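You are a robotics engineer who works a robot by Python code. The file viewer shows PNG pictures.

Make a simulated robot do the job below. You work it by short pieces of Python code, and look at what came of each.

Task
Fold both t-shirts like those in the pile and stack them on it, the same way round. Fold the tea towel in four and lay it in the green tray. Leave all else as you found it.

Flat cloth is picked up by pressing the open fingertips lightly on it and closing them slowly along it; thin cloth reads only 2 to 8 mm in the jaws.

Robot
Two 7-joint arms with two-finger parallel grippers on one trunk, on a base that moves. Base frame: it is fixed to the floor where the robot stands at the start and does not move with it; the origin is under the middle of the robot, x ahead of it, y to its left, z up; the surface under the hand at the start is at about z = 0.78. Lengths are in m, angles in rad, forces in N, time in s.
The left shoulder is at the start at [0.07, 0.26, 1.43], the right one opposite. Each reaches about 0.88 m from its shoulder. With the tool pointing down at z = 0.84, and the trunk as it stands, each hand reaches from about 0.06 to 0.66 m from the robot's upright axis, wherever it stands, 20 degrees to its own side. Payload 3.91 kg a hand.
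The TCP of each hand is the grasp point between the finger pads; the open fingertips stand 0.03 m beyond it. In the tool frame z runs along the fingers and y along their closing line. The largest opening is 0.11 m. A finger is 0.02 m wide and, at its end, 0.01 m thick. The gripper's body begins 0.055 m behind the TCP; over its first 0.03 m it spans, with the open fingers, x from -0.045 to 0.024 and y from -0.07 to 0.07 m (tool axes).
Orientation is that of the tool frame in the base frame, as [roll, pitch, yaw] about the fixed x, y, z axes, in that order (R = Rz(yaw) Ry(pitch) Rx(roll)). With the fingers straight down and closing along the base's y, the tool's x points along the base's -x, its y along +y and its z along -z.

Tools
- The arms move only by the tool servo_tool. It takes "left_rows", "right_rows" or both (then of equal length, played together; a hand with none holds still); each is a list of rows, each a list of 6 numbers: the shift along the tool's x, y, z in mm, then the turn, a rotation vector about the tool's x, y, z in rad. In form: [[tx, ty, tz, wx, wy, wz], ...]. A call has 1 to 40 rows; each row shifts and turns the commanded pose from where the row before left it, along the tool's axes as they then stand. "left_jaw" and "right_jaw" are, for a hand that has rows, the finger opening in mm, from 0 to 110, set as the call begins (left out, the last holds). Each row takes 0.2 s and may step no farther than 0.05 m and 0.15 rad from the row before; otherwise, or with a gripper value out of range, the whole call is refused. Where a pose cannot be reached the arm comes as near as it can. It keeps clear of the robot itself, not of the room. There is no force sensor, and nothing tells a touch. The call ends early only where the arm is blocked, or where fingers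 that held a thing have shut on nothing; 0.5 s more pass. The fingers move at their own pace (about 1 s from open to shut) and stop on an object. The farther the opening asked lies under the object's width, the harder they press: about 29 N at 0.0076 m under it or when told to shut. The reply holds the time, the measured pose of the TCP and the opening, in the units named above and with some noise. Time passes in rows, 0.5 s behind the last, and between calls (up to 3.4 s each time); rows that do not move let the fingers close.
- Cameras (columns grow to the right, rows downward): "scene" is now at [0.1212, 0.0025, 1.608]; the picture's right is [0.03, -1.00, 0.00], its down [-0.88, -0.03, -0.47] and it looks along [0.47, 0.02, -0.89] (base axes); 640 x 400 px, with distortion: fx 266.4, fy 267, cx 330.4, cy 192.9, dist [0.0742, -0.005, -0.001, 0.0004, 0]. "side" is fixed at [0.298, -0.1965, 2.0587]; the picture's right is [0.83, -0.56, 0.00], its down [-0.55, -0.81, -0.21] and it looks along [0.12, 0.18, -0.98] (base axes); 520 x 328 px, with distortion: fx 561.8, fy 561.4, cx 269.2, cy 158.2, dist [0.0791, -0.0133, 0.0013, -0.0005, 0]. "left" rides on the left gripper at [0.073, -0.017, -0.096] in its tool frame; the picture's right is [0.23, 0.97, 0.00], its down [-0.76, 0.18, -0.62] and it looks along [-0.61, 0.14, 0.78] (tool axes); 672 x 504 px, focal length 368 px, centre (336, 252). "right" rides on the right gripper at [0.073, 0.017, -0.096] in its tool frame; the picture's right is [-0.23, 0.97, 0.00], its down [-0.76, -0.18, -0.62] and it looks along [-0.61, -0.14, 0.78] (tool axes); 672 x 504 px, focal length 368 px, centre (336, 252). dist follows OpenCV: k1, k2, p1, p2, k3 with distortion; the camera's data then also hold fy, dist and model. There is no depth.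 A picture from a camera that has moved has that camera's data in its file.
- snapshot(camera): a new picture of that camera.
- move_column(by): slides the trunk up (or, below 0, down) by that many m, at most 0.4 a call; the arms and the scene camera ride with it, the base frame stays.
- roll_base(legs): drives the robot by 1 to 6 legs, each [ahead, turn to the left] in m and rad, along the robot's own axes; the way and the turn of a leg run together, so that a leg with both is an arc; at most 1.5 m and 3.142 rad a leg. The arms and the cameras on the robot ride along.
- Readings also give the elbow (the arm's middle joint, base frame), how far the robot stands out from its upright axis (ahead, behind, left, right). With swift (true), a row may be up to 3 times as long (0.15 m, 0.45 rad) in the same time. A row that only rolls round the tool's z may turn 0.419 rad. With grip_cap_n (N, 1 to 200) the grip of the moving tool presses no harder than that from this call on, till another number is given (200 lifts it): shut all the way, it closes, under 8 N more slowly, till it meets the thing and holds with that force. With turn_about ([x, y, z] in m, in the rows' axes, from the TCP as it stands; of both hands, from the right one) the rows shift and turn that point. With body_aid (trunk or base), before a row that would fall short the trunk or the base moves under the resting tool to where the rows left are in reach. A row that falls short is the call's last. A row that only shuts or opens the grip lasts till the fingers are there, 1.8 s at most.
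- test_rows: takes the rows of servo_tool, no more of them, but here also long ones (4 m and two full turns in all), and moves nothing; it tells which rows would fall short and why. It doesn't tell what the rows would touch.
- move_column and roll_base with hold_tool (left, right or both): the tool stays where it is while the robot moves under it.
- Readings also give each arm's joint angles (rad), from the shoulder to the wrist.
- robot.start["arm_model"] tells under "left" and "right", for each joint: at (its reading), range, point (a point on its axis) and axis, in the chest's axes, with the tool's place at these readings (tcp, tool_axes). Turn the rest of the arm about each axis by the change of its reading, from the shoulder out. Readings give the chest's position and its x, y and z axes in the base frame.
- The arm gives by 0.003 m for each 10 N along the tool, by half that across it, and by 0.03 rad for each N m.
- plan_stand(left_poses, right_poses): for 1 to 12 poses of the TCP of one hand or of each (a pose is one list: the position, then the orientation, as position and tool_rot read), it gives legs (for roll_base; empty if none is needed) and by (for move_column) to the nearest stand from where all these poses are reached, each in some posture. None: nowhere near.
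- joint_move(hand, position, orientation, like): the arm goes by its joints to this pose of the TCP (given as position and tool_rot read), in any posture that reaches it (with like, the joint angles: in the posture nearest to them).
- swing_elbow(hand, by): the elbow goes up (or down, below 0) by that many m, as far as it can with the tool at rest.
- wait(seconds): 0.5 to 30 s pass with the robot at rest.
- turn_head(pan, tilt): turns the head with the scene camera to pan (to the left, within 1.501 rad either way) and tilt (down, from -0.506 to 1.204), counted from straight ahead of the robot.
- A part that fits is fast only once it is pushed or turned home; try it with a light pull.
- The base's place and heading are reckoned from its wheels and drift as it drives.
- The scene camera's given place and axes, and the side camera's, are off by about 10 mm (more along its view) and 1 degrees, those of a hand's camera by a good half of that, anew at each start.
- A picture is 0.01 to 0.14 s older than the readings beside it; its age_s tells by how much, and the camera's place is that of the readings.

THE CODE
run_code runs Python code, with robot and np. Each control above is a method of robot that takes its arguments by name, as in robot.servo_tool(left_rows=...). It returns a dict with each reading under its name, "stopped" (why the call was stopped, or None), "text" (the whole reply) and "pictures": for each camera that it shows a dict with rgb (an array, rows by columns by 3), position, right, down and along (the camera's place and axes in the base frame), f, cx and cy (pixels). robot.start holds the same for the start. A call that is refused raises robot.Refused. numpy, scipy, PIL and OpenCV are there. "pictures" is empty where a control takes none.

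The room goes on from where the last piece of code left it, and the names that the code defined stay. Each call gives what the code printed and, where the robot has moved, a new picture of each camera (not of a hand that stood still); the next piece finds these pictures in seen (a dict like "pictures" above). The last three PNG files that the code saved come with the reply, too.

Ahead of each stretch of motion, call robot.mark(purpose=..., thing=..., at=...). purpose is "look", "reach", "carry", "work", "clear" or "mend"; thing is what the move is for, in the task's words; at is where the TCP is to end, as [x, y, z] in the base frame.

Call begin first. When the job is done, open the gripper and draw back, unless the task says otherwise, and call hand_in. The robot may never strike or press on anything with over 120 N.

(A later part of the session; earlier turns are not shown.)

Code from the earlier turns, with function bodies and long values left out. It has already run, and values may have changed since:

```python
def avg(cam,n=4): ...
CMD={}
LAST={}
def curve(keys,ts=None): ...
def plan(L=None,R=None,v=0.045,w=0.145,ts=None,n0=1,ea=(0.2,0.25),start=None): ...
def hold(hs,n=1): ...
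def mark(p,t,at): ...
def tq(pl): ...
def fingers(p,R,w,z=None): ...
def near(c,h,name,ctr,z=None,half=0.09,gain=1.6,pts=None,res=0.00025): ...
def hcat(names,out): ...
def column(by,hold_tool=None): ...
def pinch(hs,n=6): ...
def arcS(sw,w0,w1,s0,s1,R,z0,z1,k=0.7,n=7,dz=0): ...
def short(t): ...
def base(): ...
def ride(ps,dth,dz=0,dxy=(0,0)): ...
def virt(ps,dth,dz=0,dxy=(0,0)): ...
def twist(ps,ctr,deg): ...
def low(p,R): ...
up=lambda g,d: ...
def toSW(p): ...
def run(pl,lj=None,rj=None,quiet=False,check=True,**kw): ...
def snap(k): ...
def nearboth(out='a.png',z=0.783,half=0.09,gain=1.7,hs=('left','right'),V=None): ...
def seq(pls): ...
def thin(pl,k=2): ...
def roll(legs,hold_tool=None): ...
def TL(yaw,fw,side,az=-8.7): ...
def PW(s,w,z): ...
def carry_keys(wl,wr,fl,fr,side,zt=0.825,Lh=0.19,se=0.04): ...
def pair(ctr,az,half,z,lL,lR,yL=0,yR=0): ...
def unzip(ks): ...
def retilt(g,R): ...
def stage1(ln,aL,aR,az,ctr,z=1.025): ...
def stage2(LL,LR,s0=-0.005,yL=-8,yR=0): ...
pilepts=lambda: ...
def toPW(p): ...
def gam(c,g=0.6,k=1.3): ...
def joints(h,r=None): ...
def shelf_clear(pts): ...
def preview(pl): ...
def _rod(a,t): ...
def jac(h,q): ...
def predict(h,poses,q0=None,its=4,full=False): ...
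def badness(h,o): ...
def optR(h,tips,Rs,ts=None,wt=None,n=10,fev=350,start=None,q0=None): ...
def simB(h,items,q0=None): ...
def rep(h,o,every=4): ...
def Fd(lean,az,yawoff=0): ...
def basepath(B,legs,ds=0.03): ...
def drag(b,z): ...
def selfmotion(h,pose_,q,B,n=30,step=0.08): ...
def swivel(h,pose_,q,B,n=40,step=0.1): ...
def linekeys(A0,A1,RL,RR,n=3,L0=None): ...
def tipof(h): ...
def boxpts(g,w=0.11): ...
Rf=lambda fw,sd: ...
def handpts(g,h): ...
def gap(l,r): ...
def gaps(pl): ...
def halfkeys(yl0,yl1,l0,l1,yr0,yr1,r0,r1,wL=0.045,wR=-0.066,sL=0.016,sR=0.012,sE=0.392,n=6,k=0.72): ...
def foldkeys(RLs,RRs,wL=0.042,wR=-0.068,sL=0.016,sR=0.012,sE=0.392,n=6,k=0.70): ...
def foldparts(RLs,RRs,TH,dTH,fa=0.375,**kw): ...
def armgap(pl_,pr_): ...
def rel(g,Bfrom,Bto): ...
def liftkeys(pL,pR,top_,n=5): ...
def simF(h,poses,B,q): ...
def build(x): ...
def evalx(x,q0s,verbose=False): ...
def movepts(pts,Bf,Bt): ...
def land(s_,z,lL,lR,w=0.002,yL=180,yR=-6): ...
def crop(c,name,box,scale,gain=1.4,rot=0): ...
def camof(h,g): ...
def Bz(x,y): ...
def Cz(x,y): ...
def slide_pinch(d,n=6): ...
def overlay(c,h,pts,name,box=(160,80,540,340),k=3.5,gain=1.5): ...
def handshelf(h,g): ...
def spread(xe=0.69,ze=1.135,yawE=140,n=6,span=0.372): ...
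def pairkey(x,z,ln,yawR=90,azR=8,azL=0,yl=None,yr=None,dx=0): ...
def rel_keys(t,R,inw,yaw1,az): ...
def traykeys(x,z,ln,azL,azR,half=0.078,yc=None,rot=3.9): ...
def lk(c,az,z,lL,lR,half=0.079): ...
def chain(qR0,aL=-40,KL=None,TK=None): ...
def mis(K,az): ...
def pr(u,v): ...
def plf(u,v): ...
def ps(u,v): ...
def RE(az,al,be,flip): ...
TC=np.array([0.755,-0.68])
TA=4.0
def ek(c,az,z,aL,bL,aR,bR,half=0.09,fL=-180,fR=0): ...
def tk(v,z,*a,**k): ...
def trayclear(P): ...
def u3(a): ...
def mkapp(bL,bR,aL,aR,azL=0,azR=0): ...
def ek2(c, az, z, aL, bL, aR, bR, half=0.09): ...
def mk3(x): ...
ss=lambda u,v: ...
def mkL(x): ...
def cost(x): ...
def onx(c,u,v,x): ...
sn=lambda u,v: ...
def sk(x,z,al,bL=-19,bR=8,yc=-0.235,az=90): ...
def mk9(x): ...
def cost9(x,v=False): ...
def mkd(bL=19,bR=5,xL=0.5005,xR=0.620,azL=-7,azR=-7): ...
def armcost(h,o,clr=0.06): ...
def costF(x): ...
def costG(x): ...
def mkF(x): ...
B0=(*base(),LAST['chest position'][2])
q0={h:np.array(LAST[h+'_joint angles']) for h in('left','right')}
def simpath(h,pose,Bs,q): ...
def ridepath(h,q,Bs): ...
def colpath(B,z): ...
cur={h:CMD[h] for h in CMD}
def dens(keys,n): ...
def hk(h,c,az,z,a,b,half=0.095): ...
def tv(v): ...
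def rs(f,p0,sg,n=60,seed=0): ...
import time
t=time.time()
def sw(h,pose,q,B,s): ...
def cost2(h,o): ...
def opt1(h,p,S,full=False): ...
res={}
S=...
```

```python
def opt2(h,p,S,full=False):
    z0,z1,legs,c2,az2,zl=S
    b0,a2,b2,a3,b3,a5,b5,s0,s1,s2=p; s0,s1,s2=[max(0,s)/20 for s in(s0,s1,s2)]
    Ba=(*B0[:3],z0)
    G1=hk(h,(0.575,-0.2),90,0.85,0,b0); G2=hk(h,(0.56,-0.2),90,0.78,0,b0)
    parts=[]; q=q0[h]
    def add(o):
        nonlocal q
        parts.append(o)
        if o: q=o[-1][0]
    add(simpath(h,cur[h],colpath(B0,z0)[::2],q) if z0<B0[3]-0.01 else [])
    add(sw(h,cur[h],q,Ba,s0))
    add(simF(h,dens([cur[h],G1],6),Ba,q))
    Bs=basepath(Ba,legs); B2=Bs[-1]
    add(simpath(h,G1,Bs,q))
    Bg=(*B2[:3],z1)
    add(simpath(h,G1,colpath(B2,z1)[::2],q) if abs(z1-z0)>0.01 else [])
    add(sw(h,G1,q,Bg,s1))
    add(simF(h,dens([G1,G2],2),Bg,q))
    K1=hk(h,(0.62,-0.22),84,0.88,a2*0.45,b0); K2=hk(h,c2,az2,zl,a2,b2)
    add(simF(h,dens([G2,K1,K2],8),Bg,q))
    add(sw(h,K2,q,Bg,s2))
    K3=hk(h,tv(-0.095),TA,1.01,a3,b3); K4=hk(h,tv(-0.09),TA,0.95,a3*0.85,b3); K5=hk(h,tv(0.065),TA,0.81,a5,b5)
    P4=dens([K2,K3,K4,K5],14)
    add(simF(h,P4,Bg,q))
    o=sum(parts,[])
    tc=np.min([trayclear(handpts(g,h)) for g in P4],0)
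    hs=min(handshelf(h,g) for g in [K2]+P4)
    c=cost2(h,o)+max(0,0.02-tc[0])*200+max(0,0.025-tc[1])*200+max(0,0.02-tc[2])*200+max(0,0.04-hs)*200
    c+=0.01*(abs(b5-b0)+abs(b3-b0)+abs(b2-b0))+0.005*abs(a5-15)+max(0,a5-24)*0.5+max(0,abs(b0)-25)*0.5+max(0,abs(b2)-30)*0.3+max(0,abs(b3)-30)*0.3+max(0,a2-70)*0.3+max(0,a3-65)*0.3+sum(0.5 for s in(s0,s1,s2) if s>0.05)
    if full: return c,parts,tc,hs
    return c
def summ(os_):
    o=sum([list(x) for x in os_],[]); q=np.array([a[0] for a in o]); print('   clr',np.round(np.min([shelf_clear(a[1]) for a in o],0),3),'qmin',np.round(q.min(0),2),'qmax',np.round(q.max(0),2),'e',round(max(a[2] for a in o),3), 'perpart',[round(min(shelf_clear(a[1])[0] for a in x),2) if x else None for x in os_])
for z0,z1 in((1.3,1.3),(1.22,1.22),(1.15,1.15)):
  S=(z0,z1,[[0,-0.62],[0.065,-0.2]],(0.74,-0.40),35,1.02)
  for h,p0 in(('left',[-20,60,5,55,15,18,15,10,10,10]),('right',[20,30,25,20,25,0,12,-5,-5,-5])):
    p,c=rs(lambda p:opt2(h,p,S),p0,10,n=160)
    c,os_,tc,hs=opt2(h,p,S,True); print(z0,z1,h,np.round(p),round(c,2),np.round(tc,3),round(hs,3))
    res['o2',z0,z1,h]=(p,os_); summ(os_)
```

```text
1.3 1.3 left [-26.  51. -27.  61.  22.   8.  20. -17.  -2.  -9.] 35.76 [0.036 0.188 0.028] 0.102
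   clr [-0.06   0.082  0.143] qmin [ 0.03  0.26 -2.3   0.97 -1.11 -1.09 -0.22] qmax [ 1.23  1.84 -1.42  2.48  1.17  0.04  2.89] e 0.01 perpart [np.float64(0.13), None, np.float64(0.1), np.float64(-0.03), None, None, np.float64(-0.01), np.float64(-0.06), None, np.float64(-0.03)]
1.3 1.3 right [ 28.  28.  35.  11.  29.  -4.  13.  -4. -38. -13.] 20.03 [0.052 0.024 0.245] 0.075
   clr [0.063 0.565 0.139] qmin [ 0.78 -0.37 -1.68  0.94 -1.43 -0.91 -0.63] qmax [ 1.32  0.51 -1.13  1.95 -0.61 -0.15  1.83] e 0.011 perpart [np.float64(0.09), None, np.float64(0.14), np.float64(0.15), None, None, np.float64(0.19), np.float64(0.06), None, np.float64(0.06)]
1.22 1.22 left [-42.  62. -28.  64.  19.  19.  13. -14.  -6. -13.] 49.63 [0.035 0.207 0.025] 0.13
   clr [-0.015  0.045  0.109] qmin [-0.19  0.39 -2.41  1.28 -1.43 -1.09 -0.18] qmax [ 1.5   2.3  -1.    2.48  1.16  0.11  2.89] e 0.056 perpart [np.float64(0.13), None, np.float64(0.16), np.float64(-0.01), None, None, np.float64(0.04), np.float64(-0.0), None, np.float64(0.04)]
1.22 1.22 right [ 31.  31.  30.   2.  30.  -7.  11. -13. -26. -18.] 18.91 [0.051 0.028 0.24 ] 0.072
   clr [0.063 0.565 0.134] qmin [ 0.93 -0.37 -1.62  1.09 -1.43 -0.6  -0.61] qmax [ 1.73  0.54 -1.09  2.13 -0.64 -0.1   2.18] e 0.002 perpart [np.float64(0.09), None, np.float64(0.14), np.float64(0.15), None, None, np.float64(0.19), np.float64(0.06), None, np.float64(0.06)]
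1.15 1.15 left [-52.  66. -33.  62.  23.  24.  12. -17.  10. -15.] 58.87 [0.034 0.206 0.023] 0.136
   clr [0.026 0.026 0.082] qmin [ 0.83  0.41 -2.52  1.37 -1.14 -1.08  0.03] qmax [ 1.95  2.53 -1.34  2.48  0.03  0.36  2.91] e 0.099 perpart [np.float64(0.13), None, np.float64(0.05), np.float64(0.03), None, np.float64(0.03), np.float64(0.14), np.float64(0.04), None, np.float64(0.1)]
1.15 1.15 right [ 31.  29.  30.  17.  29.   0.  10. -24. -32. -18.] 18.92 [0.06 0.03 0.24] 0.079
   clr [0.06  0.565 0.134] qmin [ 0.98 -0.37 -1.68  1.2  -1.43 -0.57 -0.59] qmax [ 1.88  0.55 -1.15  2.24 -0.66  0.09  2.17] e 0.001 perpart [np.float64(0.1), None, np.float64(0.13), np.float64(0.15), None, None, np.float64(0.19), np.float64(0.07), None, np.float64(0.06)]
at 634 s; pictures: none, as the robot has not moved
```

```python
def opt1(h,p,S,full=False):
    z1,zc,legs,c2,az2,zl=S
    b0,a2,b2,a3,b3,a5,b5,s0,s2,ag=p; s0,s2=[max(0,s)/20 for s in(s0,s2)]
    Bg=(*B0[:3],z1)
    parts=[]; q=q0[h]
    def add(o):
        nonlocal q
        parts.append(o)
        if o: q=o[-1][0]
    G1=hk(h,(0.575,-0.2),90,0.85,ag,b0); G2=hk(h,(0.56,-0.2),90,0.78,0,b0)
    add(simF(h,dens([cur[h],G1],6),B0,q) if False else [])
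    add(simpath(h,cur[h],colpath(B0,z1)[::2],q) if z1<B0[3]-0.01 else [])
    add(simF(h,dens([cur[h],G1],6),Bg,q))
    add(sw(h,G1,q,Bg,s0))
    add(simF(h,dens([G1,G2],2),Bg,q))
    K1=hk(h,(0.62,-0.2),90,0.88,a2*0.55,b0); K2=hk(h,c2,az2,zl,a2,b2)
    add(simF(h,dens([G2,K1,K2],8),Bg,q))
    add(sw(h,K2,q,Bg,s2))
    add(simpath(h,K2,colpath(Bg,zc)[::2],q) if zc<z1-0.01 else [])
    B1=(*B0[:3],zc); Bs=basepath(B1,legs); B2=Bs[-1]
    add(ridepath(h,q,Bs))
    K2r=rel(K2,B1,B2)
    K3=hk(h,tv(-0.095),TA,1.01,a3,b3); K4=hk(h,tv(-0.09),TA,0.95,a3*0.85,b3); K5=hk(h,tv(0.065),TA,0.81,a5,b5)
    P4=dens([K2r,K3,K4,K5],14)
    add(simF(h,P4,B2,q))
    o=sum(parts,[])
    tc=np.min([trayclear(handpts(g,h)) for g in P4],0)
    hs=min(handshelf(h,g) for g in [K2,K2r]+P4)
    c=cost2(h,o)+max(0,0.02-tc[0])*200+max(0,0.025-tc[1])*200+max(0,0.02-tc[2])*200+max(0,0.04-hs)*200+max(0,max(abs(a[0][6]) for a in o)-2.7)*20
    c+=0.01*(abs(b5-b0)+abs(b3-b0)+abs(b2-b0))+0.005*abs(a5-15)+max(0,a5-24)*0.5+max(0,abs(b0)-25)*0.5+max(0,abs(b2)-30)*0.3+max(0,abs(b3)-30)*0.3+max(0,a2-70)*0.3+max(0,a3-65)*0.3+sum(0.5 for s in(s0,s2) if s>0.05)+0.02*abs(ag)
    if full: return c,parts,tc,hs,K2r
    return c
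def summ(os_):
    o=sum([list(x) for x in os_],[]); q=np.array([a[0] for a in o]); print('   clr',np.round(np.min([shelf_clear(a[1]) for a in o],0),3),'qmin',np.round(q.min(0),2),'qmax',np.round(q.max(0),2),'e',round(max(a[2] for a in o),3), 'perpart',[round(float(min(shelf_clear(a[1])[0] for a in x)),2) if x else None for x in os_])
for z1,zc in((1.32,1.32),(1.32,1.22),(1.26,1.26),(1.22,1.22)):
  S=(z1,zc,[[0,-0.62],[0.065,-0.2]],(0.74,-0.15),72,1.02)
  for h,p0 in(('left',[-20,65,-10,58,20,18,15,10,30,0]),('right',[20,45,25,25,27,0,12,-5,-5,0])):
    p,c=rs(lambda p:opt1(h,p,S),p0,10,n=200)
    c,os_,tc,hs,K2r=opt1(h,p,S,True); print(z1,zc,h,np.round(p),round(c,2),np.round(tc,3),round(hs,3),np.round(K2r[0],3))
    res[z1,zc,h]=(p,os_); summ(os_)
```

```text
1.32 1.32 left [-21.  69.   6.  50.  18.  15.  17.  13.  32.   8.] 7.55 [0.036 0.169 0.032] 0.101 [ 0.747 -0.569  1.031]
   clr [0.06  0.086 0.105] qmin [ 0.08 -0.04 -1.81  1.04 -1.19 -1.32 -1.65] qmax [ 1.14  0.75 -0.1   2.24  0.5  -0.49  2.64] e 0.002 perpart [None, 0.13, 0.09, 0.09, 0.17, 0.16, 0.16, None, 0.09, 0.06]
1.32 1.32 right [ 24.  38.  39.  38.  31.  -2.  13. -12. -16.   4.] 8.71 [0.055 0.023 0.245] 0.103 [ 0.566 -0.668  1.038]
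   clr [0.059 0.565 0.145] qmin [ 0.65 -0.14 -1.63  0.89 -1.3  -1.28 -0.64] qmax [ 1.05  0.52 -0.93  2.12 -0.6  -0.46  1.16] e 0.001 perpart [None, 0.09, 0.13, None, 0.19, 0.06, None, None, 0.06, 0.11]
1.32 1.22 left [-13.  59.   0.  54.  16.  16.  19.  -3.  14.   5.] 8.6 [0.033 0.184 0.028] 0.106 [ 0.75  -0.57   1.035]
   clr [0.059 0.069 0.16 ] qmin [ 0.79  0.34 -1.84  1.16 -1.24 -1.17 -0.12] qmax [ 1.33  0.83 -1.18  2.24 -0.08 -0.45  2.64] e 0.002 perpart [None, 0.13, 0.06, None, 0.08, 0.06, 0.06, 0.06, 0.06, 0.06]
1.32 1.22 right [ 22.  47.  42.  43.  32.  -2.  12. -16.  -3.  13.] 12.44 [0.056 0.025 0.243] 0.127 [ 0.564 -0.667  1.035]
   clr [0.059 0.565 0.149] qmin [ 0.68 -0.08 -1.63  1.13 -1.41 -1.18 -0.64] qmax [ 1.58  0.53 -0.98  2.27 -0.42 -0.35  1.9 ] e 0.002 perpart [None, 0.09, 0.14, None, 0.19, 0.13, None, 0.06, 0.07, 0.07]
1.26 1.26 left [-19.  59.   0.  59.  21.  24.  14.  -2.  12.   7.] 12.52 [0.026 0.183 0.03 ] 0.109 [ 0.75  -0.57   1.035]
   clr [0.064 0.083 0.153] qmin [ 0.77  0.3  -1.8   1.2  -1.41 -1.09 -0.64] qmax [ 1.09  0.77 -0.64  2.39 -0.26 -0.45  2.83] e 0.032 perpart [None, 0.13, 0.13, None, 0.17, 0.07, 0.07, None, 0.07, 0.06]
1.26 1.26 right [ 25.  34.  47.  18.  33. -11.  12. -23. -15.  35.] 12.85 [0.045 0.025 0.242] 0.093 [ 0.565 -0.672  1.037]
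   clr [0.062 0.565 0.144] qmin [ 0.65 -0.1  -1.62  0.89 -1.37 -1.17 -0.62] qmax [ 1.31  0.59 -1.11  2.3  -0.62 -0.44  1.57] e 0.001 perpart [None, 0.09, 0.16, None, 0.21, 0.06, None, None, 0.07, 0.08]
1.22 1.22 left [-24.  60.  -0.  62.  18.  17.  12. -27.   0.   3.] 18.57 [0.034 0.184 0.024] 0.112 [ 0.75  -0.57   1.035]
   clr [0.063 0.086 0.147] qmin [ 0.81  0.38 -1.79  1.2  -1.43 -1.09 -0.22] qmax [ 1.25  0.77 -1.13  2.44 -0.3  -0.29  2.95] e 0.056 perpart [None, 0.13, 0.13, None, 0.17, 0.06, None, None, 0.06, 0.07]
1.22 1.22 right [ 24.  52.  41. -10.  28. -10.  10. -29. -19.  14.] 11.18 [0.047 0.028 0.239] 0.067 [ 0.564 -0.665  1.034]
   clr [0.057 0.565 0.145] qmin [ 0.91 -0.08 -1.61  1.01 -1.44 -1.14 -0.61] qmax [ 1.52  0.5  -1.24  2.36 -0.64 -0.05  1.85] e 0.001 perpart [None, 0.09, 0.14, None, 0.18, 0.06, None, None, 0.06, 0.06]
at 634 s; pictures: none, as the robot has not moved
```

```python
for z1,legs in((1.32,[[0,-0.55],[0.06,-0.15]]),(1.29,[[0,-0.55],[0.06,-0.15]]),(1.35,[[0,-0.55],[0.06,-0.15]])):
  S=(z1,z1,legs,(0.775,-0.14),68,1.03)
  print(np.round(basepath(B0,legs)[-1],3))
  for h,p0,msk in(('left',[-21,69,6,50,18,15,17,0,32,8],[1,1,1,1,1,1,1,0,1,1]),('right',[20,45,28,30,28,0,12,0,0,0],[1,1,1,1,1,1,1,0,0,1])):
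    p,c=rs(lambda p:opt1(h,p,S),p0,10*np.array(msk),n=220)
    c,os_,tc,hs,K2r=opt1(h,p,S,True); print(z1,h,np.round(p),round(c,2),np.round(tc,3),round(hs,3),np.round(K2r[0],3))
    res[z1,z1,h]=(p,os_); summ(os_)
```

```text
[ 0.225 -0.274 -0.688  1.417]
1.32 left [-17.  67.   9.  64.  27.   2.  25.   0.  36.   1.] 7.05 [0.03  0.171 0.055] 0.129 [ 0.814 -0.518  1.042]
   clr [0.061 0.085 0.154] qmin [ 0.33 -0.08 -1.82  0.68 -0.99 -1.3  -1.43] qmax [ 1.2   0.77 -0.49  2.24  0.34 -0.38  2.64] e 0.002 perpart [None, 0.13, 0.07, None, 0.09, 0.08, 0.08, None, 0.08, 0.06]
1.32 right [21. 48. 36. 38. 29. -0.  7.  0.  0.  8.] 8.35 [0.062 0.036 0.235] 0.107 [ 0.639 -0.621  1.046]
   clr [0.057 0.565 0.15 ] qmin [ 0.68 -0.03 -1.63  0.93 -1.36 -1.32 -0.64] qmax [ 1.29  0.49 -0.96  2.12 -0.6  -0.46  1.72] e 0.001 perpart [None, 0.09, 0.13, None, 0.18, 0.06, None, None, 0.06, 0.06]
[ 0.225 -0.274 -0.688  1.417]
1.29 left [-19.  65.  10.  65.  14.   8.  14.   0.  33.   7.] 12.29 [0.037 0.21  0.024] 0.122 [ 0.814 -0.518  1.042]
   clr [0.061 0.082 0.153] qmin [ 0.46  0.02 -1.86  0.67 -1.06 -1.21 -1.02] qmax [ 1.25  0.78 -0.55  2.32 -0.01 -0.4   2.96] e 0.002 perpart [None, 0.1, 0.08, None, 0.1, 0.08, 0.08, None, 0.08, 0.06]
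1.29 right [ 25.  51.  38.  25.  32. -20.   6.   0.   0.   5.] 9.87 [0.036 0.03  0.232] 0.104 [ 0.638 -0.621  1.045]
   clr [0.067 0.565 0.145] qmin [ 0.7  -0.04 -1.62  0.63 -1.42 -1.32 -0.63] qmax [ 1.19  0.53 -0.95  2.2  -0.61 -0.32  1.6 ] e 0.002 perpart [None, 0.09, 0.14, None, 0.18, 0.07, None, None, 0.07, 0.08]
[ 0.225 -0.274 -0.688  1.417]
1.35 left [-23.  65.   6.  64.  24.  21.  20.   0.  46.   6.] 7.99 [0.022 0.18  0.045] 0.121 [ 0.816 -0.517  1.043]
   clr [0.054 0.082 0.148] qmin [ 0.23 -0.1  -1.92  0.78 -0.69 -1.09 -1.59] qmax [ 1.16  0.78 -0.19  2.16  0.3  -0.32  2.32] e 0.002 perpart [None, 0.13, 0.06, None, 0.08, 0.06, 0.06, None, 0.08, 0.05]
1.35 right [20. 47. 32. 24. 33. -1. 13.  0.  0.  8.] 6.13 [0.057 0.025 0.244] 0.098 [ 0.64  -0.619  1.047]
   clr [0.064 0.565 0.152] qmin [ 0.63 -0.02 -1.63  0.99 -1.31 -1.37 -0.65] qmax [ 1.01  0.49 -0.72  2.06 -0.59 -0.45  1.17] e 0.002 perpart [None, 0.08, 0.12, None, 0.18, 0.06, None, None, 0.07, 0.1]
at 634 s; pictures: none, as the robot has not moved
```

```python
mark('reach','tea towel',[0.565,-0.11,0.88])
r=column(-0.082,hold_tool='both')
for h in('left','right'): print(h,np.round(LAST[h+'_joint angles'],2),np.round(LAST[h+'_elbow'],3),np.round(np.array(LAST[h+'_position'])-CMD[h][0],4))
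G1=ek((0.565,-0.203),90,0.85,0,-19,0,20,half=0.092)
pl=plan(L=[G1[0]],R=[G1[1]]); print(len(pl['left']),gaps(pl)); preview(pl); print(tq(pl))
print([round(float(tipz),3) for tipz in [(g[0]+0.03*g[1][:,2])[2] for g in pl['right']]])
```

```text
t 636.1 stopped None base [0.1756, -0.2394, 0.012] chest z 1.3381
  left [ 0.5551 -0.0749  0.8865] w 0.0338 err [-0.2  1.5  0.6] [ 0.002 -0.001  0.001] elbow [0.488, 0.246, 1.153] q [ 0.95  0.7  -1.75  2.2  -0.72 -1.09  2.45]
  right [ 0.6866 -0.1102  0.8865] w 0.0342 err [-0.9  0.4  1.1] [-0.002  0.004  0.002] elbow [0.574, -0.468, 1.147] q [ 1.04  0.02 -1.56  1.31 -0.78 -0.53 -0.48]
left [ 0.95  0.7  -1.75  2.2  -0.72 -1.09  2.45] [0.488 0.246 1.153] [-0.0002  0.0015  0.0006]
right [ 1.04  0.02 -1.56  1.31 -0.78 -0.53 -0.48] [ 0.574 -0.468  1.147] [-0.0009  0.0004  0.0011]
14 [0.056 0.057 0.06  0.064 0.069 0.075 0.084 0.094 0.108 0.121 0.136 0.147 0.154 0.156]
  left q [ 1.2   0.57 -1.87  1.96 -0.87 -0.37  1.19] elbow [0.55 0.21 1.21] clear shelf/rack/table [0.051 0.099 0.215] q6 min -1.08
  right q [ 0.78  0.42 -1.2   1.86 -1.38 -0.57  1.15] elbow [ 0.51 -0.62  1.09] clear shelf/rack/table [0.109 0.567 0.212] q6 min -0.68
every row is in reach
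[0.86, 0.859, 0.858, 0.857, 0.856, 0.855, 0.854, 0.853, 0.852, 0.852, 0.851, 0.85, 0.85, 0.85]
at 636 s; pictures: scene, side
```

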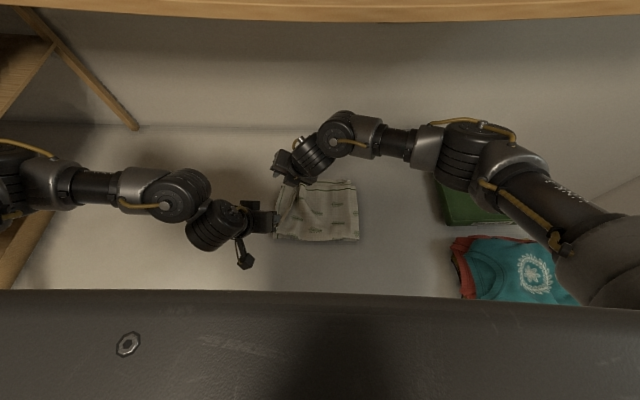

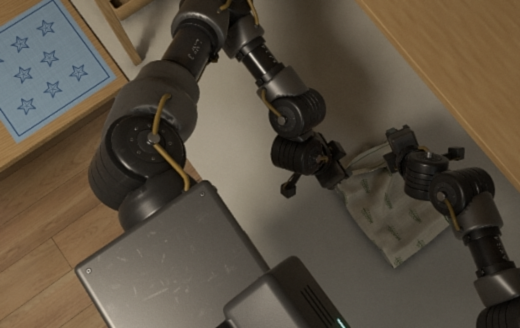

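```python
Gm=ek((0.60,-0.15),130,0.853,0,-24,15,6,half=0.08)
G1=ek((0.562,-0.203),90,0.83,0,-20,0,20,half=0.092)
pl=plan(L=[Gm[0],G1[0]],R=[Gm[1],G1[1]]); print(len(pl['left']),gaps(pl)); preview(pl)
print([np.round(g[0]+0.03*g[1][:,2],3).tolist() for g in pl['right']][::2])
mark('reach','tea towel',G1[0][0].round(3).tolist())
r=run(pl,lj=50,rj=50)
```

```text
14 [0.059 0.066 0.079 0.091 0.101 0.111 0.119 0.127 0.134 0.14  0.147 0.152 0.156 0.158]
  left q [ 1.15  0.58 -1.86  1.91 -0.82 -0.37  1.12] elbow [0.54 0.21 1.19] clear shelf/rack/table [0.07  0.1   0.202] q6 min -1.08
  right q [ 0.73  0.42 -1.19  1.81 -1.34 -0.6   1.06] elbow [ 0.49 -0.62  1.08] clear shelf/rack/table [0.108 0.567 0.202] q6 min -0.65
[[0.695, -0.101, 0.86], [0.687, -0.133, 0.858], [0.671, -0.176, 0.856], [0.649, -0.214, 0.853], [0.622, -0.248, 0.847], [0.587, -0.277, 0.837], [0.565, -0.293, 0.831]]
t 639.3 stopped None base [0.1756, -0.2394, 0.012] chest z 1.3342
  left [ 0.5622 -0.1001  0.8587] w 0.0498 err [0.2 0.6 0.5] [ 0.003 -0.003  0.001] elbow [0.54, 0.211, 1.191] q [ 1.15  0.59 -1.85  1.93 -0.83 -0.38  1.13]
  right [ 0.5613 -0.3055  0.8589] w 0.0502 err [-0.7 -0.2  0.7] [ 0.004 -0.    -0.001] elbow [0.522, -0.631, 1.11] q [ 0.87  0.45 -1.41  1.85 -1.19 -0.53  1.14]
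at 639 s; pictures: scene, right, left, side
```

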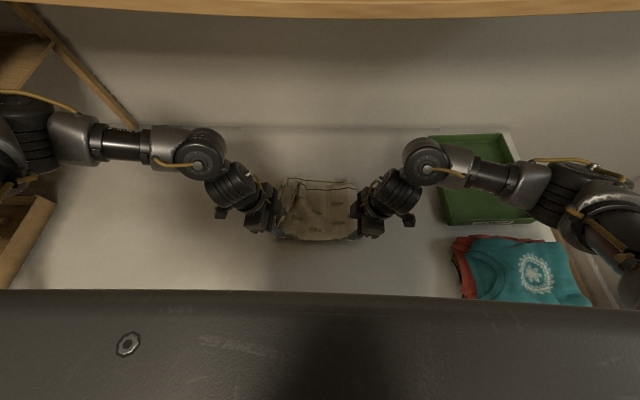

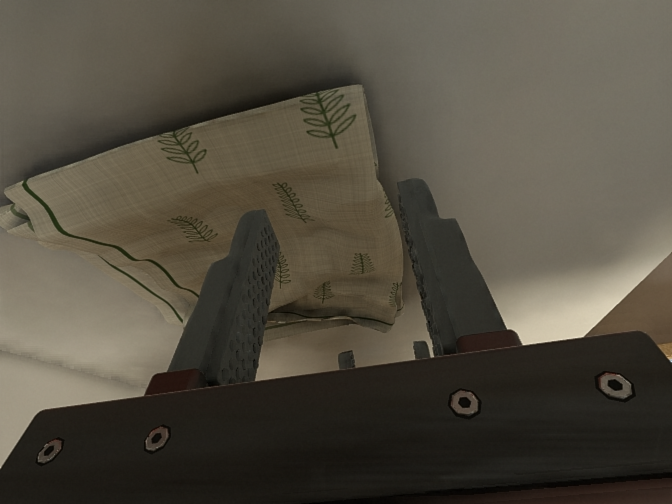

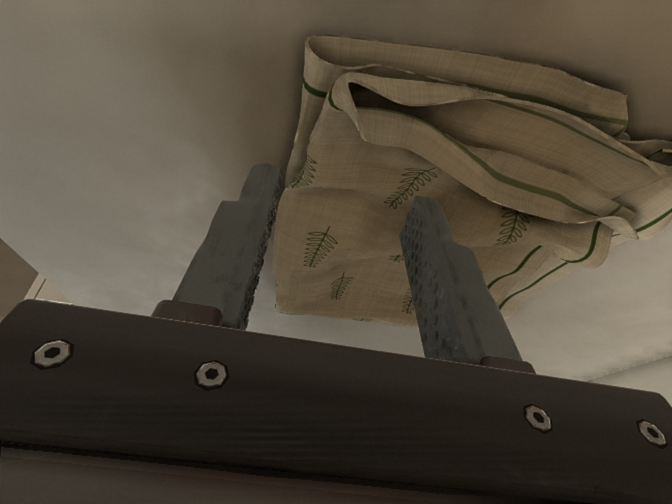

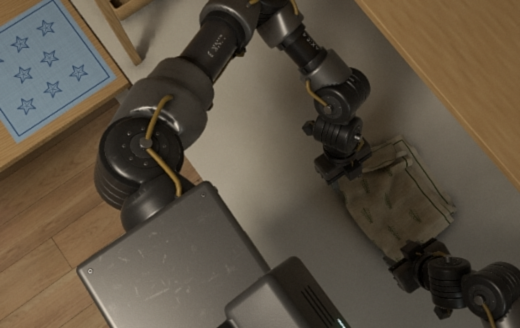

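```python
cl2=avg('left'); cr2=avg('right'); sc2=avg('scene')
near(cl2,'left','l.png',(0.57,-0.12),z=0.786,half=0.07,gain=2.0,res=0.00022)
near(cr2,'right','r.png',(0.57,-0.28),z=0.786,half=0.07,gain=2.0,res=0.00022)
hcat(['l.png','r.png'],'a.png')
crop(cl2,'b.png',(240,10,672,330),2.6,2.0)
crop(sc2,'c.png',(400,110,600,310),4.5,1.8)
```

```text
at 639 s; pictures: a.png, b.png, c.png
```

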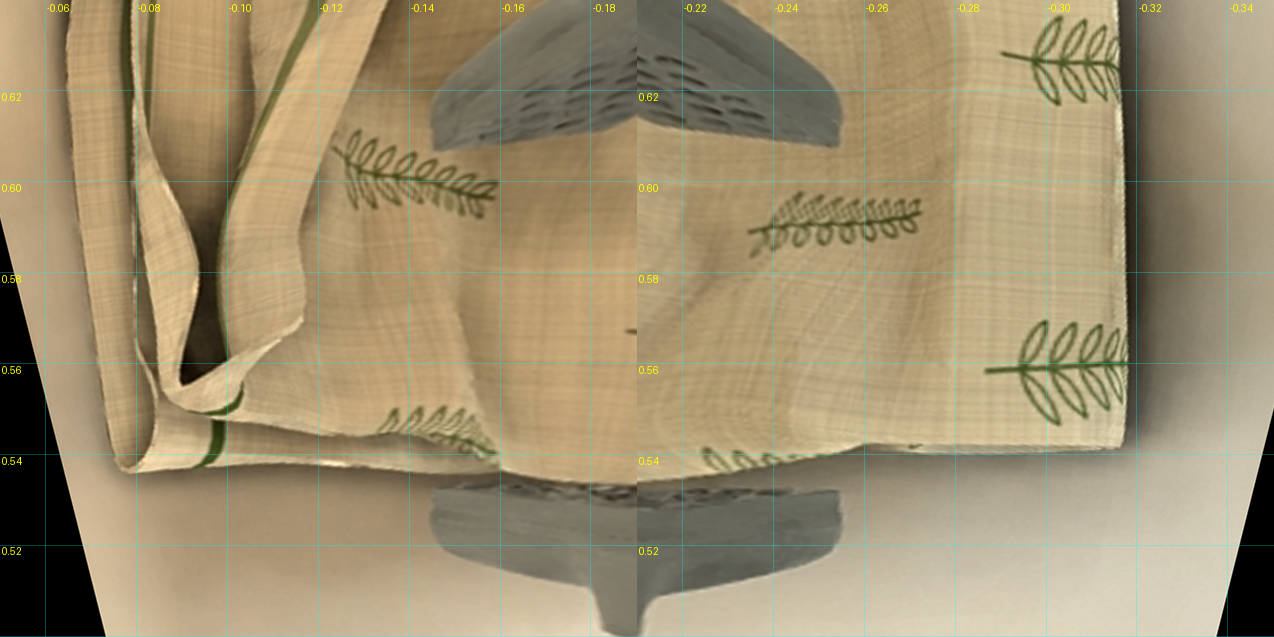

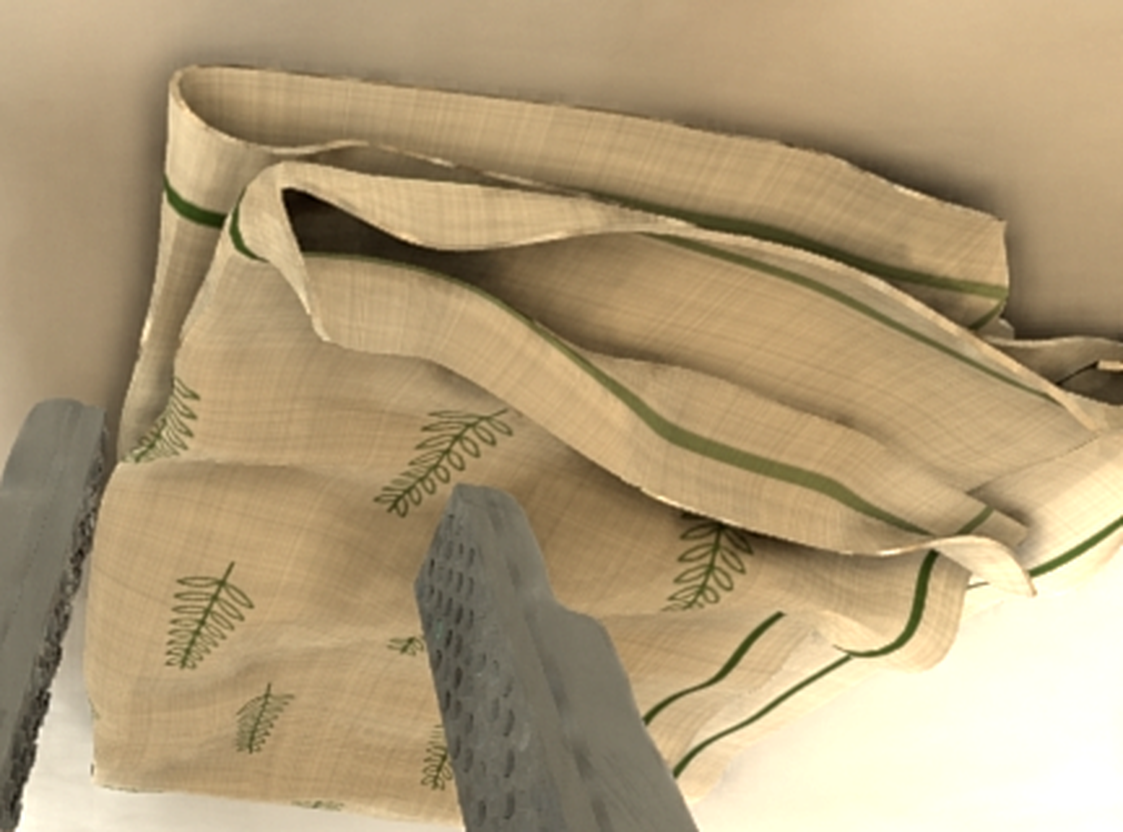

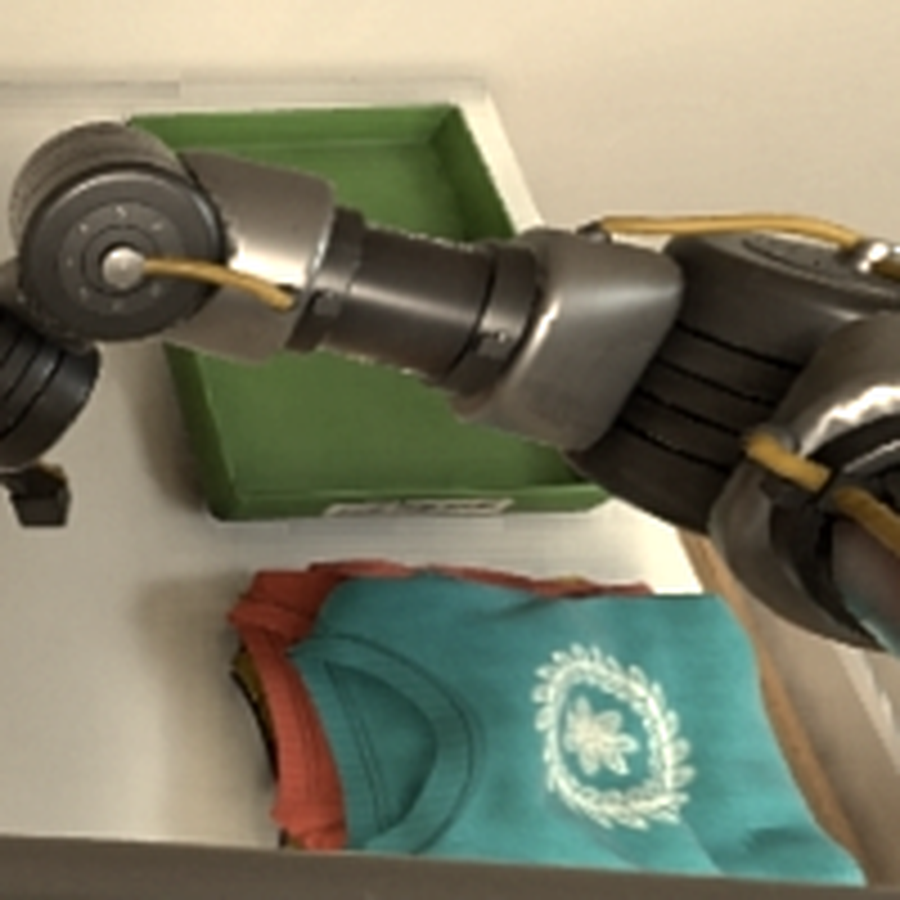

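```python
RL=RE(90,-3,-20,-180); RR=RE(90,-3,20,0)
gL=low((0.5585,-0.118,0.7803),RL); gR=low((0.5605,-0.289,0.7803),RR)
mL=low((0.557,-0.116,0.805),RL); mR=low((0.559,-0.289,0.805),RR)
pl=plan(L=[mL,gL],R=[mR,gR],v=0.014,ea=(0.15,0.5)); print(len(pl['left']),gaps(pl)); preview(pl)
mark('reach','tea towel',gL[0].round(3).tolist())
r=run(pl)
```

```text
6 [0.146 0.131 0.127 0.126 0.126 0.126]
  left q [ 1.07  0.51 -1.87  1.76 -0.78 -0.32  1.06] elbow [0.54 0.19 1.16] clear shelf/rack/table [0.075 0.151 0.155] q6 min -0.37
  right q [ 0.81  0.39 -1.43  1.66 -1.09 -0.49  1.  ] elbow [ 0.51 -0.61  1.09] clear shelf/rack/table [0.161 0.717 0.155] q6 min -0.52
t 640.8 stopped None base [0.1756, -0.2394, 0.012] chest z 1.3346
  left [ 0.559  -0.1165  0.8151] w 0.0495 err [-1.2  0.6  3.2] [-0.    -0.008 -0.   ] elbow [0.538, 0.187, 1.161] q [ 1.07  0.52 -1.86  1.77 -0.78 -0.33  1.05]
  right [ 0.5607 -0.2895  0.8155] w 0.0502 err [-1.5  0.4  3.6] [ 0.002 -0.005 -0.002] elbow [0.514, -0.609, 1.089] q [ 0.81  0.39 -1.42  1.67 -1.1  -0.5   1.  ]
at 641 s; pictures: scene, right, left, side
```

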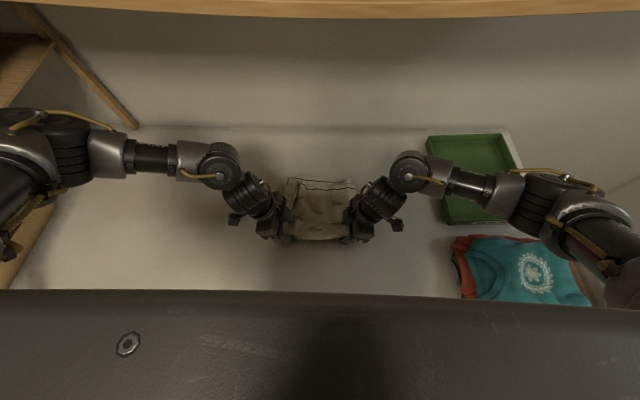

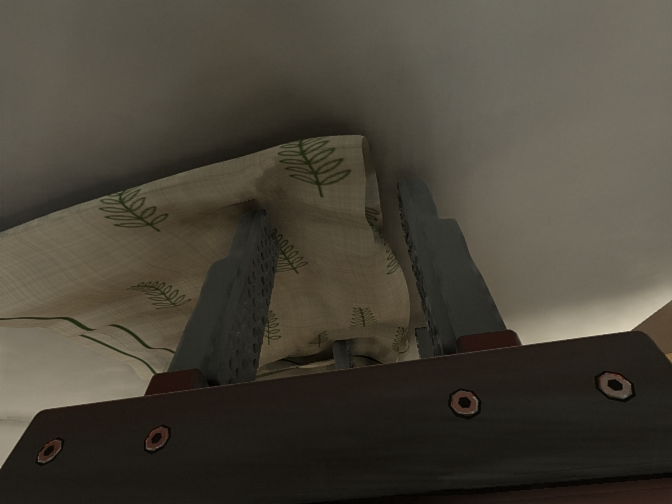

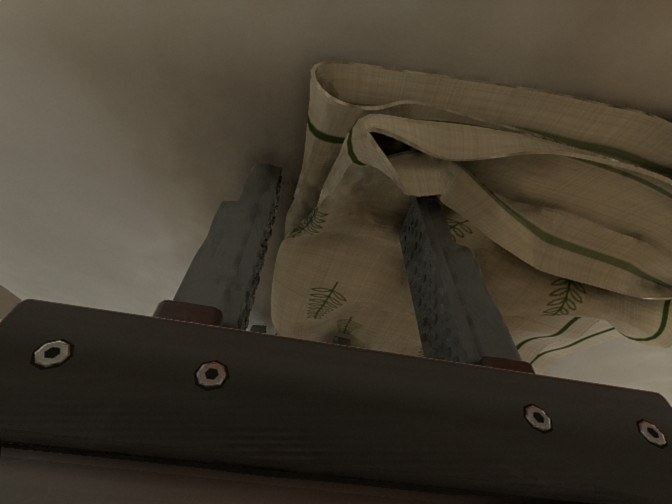

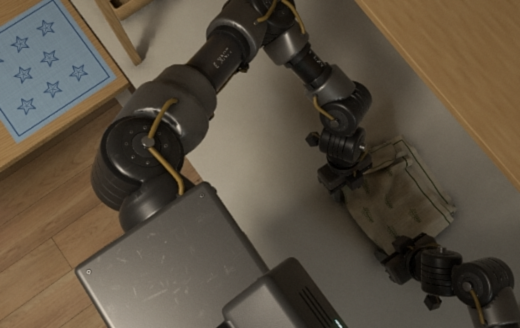

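```python
mark('work','tea towel',gL[0].round(3).tolist())
n=13
pl={h:[(CMD[h][0]+np.array([0.007,0,-0.0003])*min(1,(i+1)/7),CMD[h][1]) for i in range(n)] for h in('left','right')}
r=run(pl,lj=0,rj=0,grip_cap_n=7.5)
```

```text
t 644.6 stopped None base [0.1756, -0.2394, 0.012] chest z 1.3354
  left [ 0.5663 -0.1166  0.8142] w 0.0041 err [-0.9  0.5  2.6] [-0.004 -0.     0.   ] elbow [0.541, 0.184, 1.165] q [ 1.08  0.51 -1.87  1.74 -0.78 -0.3   1.05]
  right [ 0.5687 -0.2895  0.8143] w 0.0024 err [-0.5  0.4  2.7] [ 0.004 -0.005 -0.004] elbow [0.5151, -0.608, 1.091] q [ 0.82  0.39 -1.42  1.64 -1.1  -0.49  0.98]
at 645 s; pictures: scene, right, left, side
```

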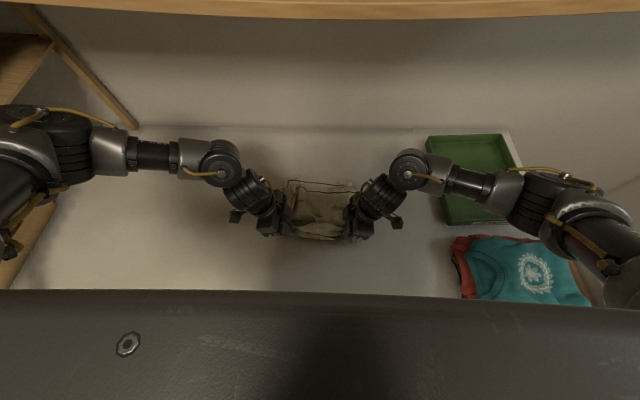

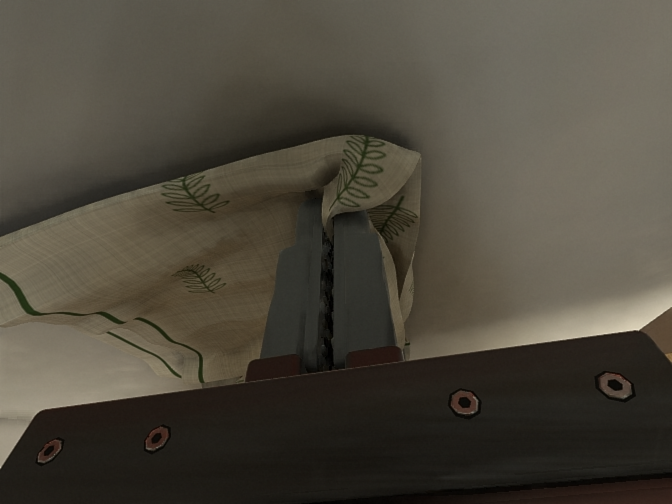

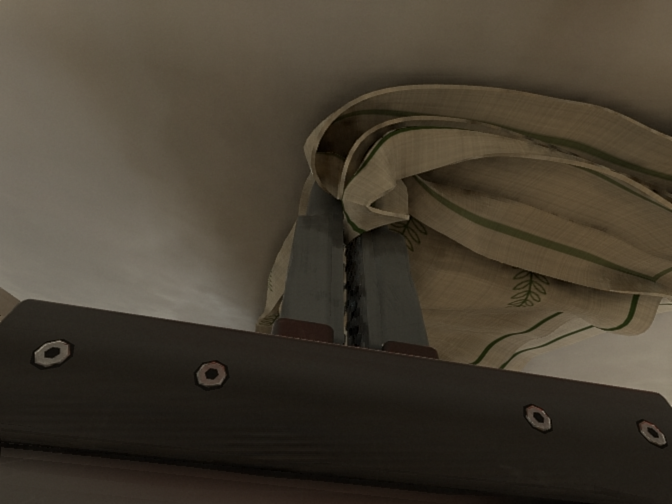

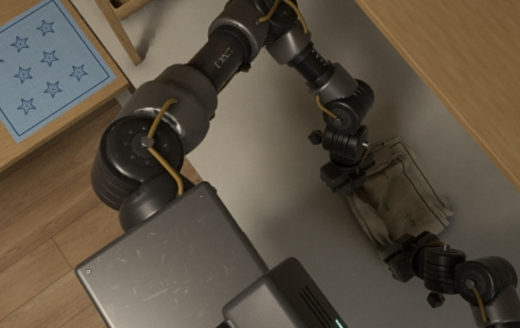

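```python
cl3=avg('left'); cr3=avg('right')
crop(cl3,'a.png',(240,60,500,300),4,2.4); crop(cr3,'b.png',(230,100,490,340),4,2.4)
```

```text
at 645 s; pictures: a.png, b.png
```

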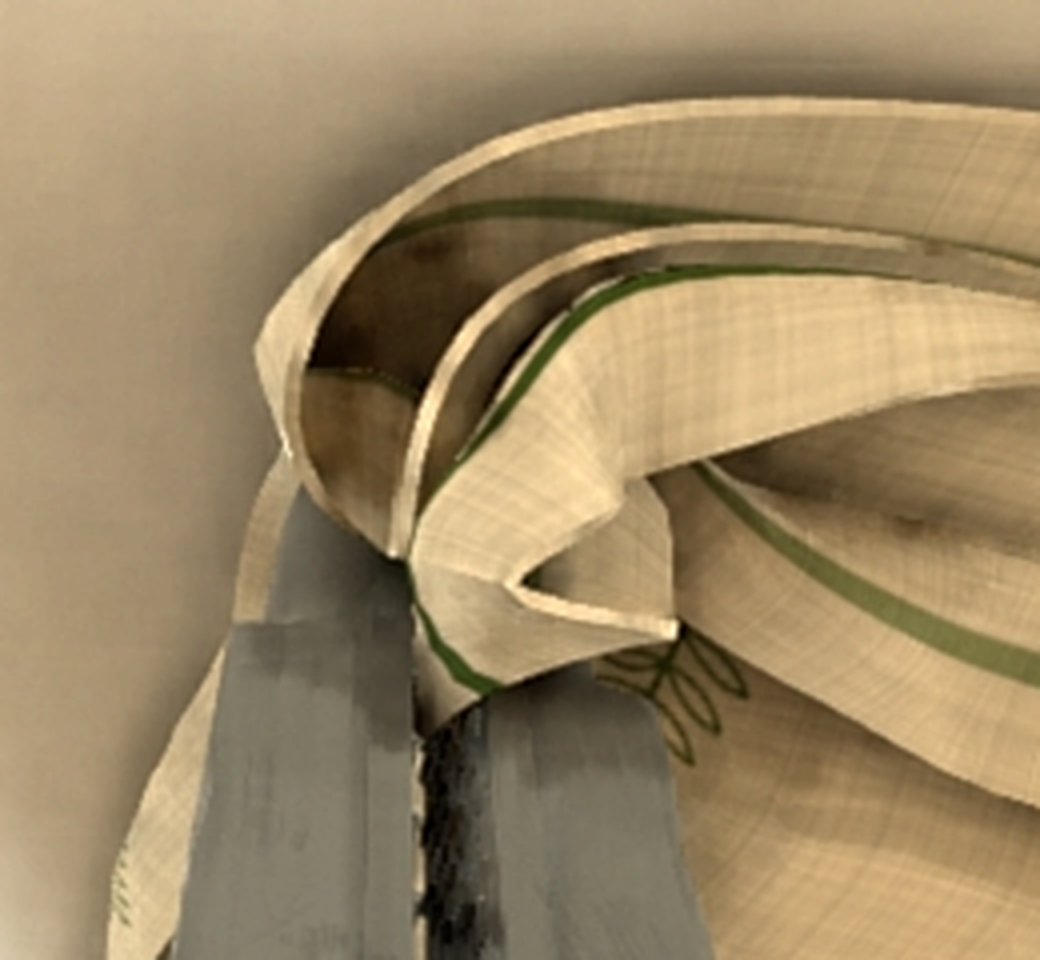

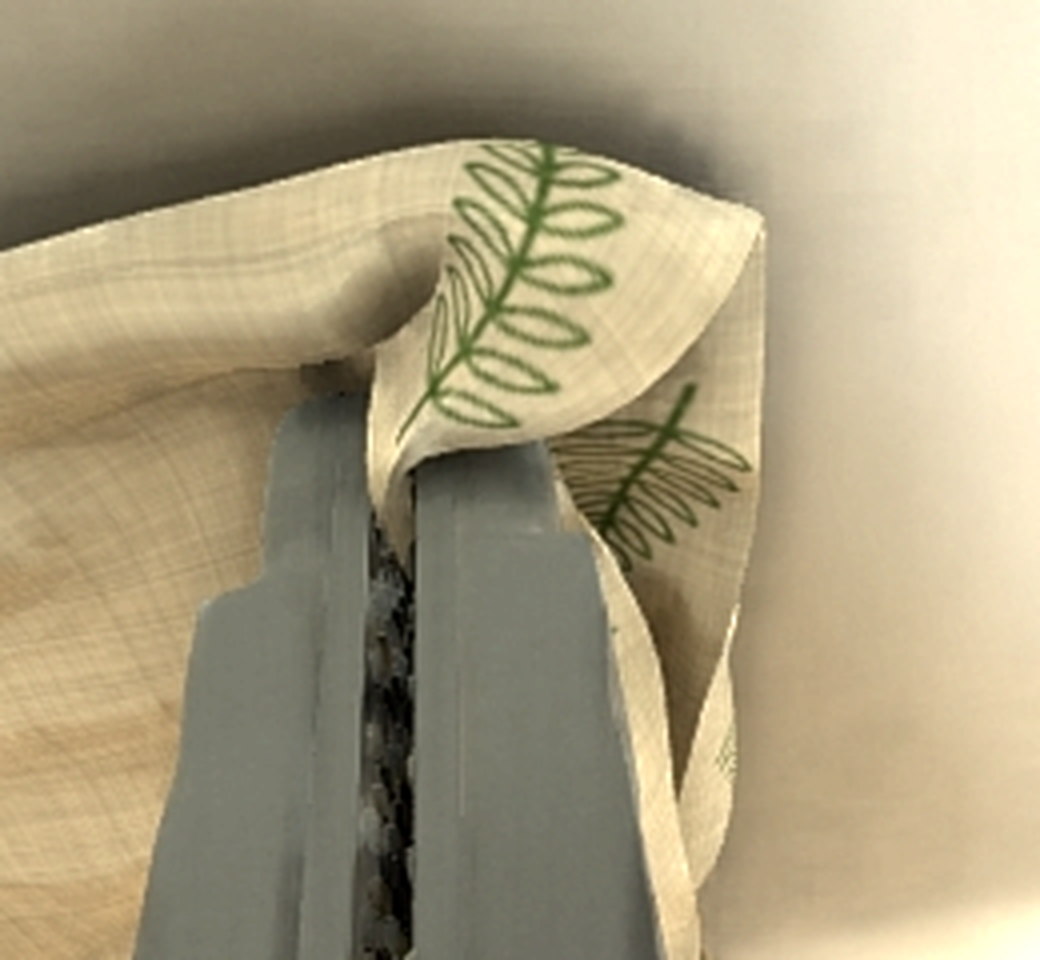

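```python
HALF=0.5*np.linalg.norm(tipof('left')-tipof('right')); CG=0.5*(tipof('left')+tipof('right')); print(HALF,CG)
K=ek((CG[0]+0.018,CG[1]),90,0.835,14,-20,12,20,half=HALF)
pl=seq([hold(['left','right'],2),plan(L=[K[0]],R=[K[1]],v=0.016)]); print(len(pl['left'])); preview(pl)
mark('carry','tea towel',K[0][0].round(3).tolist())
r=run(pl,lj=0,rj=0,grip_cap_n=200)
cl3=avg('left'); cr3=avg('right')
crop(cl3,'a.png',(200,0,672,340),2.4,2.2); crop(cr3,'b.png',(60,40,532,380),2.4,2.2)
```

```text
0.07610964354542755 [ 0.5667 -0.2035  0.7834]
7
  left q [ 1.11  0.58 -1.87  1.99 -0.69 -0.67  1.01] elbow [0.53 0.21 1.18] clear shelf/rack/table [0.084 0.148 0.155] q6 min -0.67
  right q [ 0.85  0.43 -1.43  1.89 -1.08 -0.76  1.04] elbow [ 0.52 -0.63  1.1 ] clear shelf/rack/table [0.165 0.716 0.155] q6 min -0.76
t 646.6 stopped None base [0.1756, -0.2394, 0.012] chest z 1.3352
  left [ 0.578  -0.1164  0.8627] w 0.0034 err [0.1 0.7 0.3] [-0.     0.003 -0.002] elbow [0.534, 0.21, 1.178] q [ 1.11  0.58 -1.86  1.99 -0.7  -0.67  1.01]
  right [ 0.5783 -0.2903  0.8634] w 0.0024 err [-0.5 -0.4  0.8] [-0.001  0.001 -0.002] elbow [0.517, -0.625, 1.102] q [ 0.84  0.44 -1.43  1.9  -1.09 -0.77  1.06]
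at 647 s; pictures: scene, right, left, side, a.png, b.png
```

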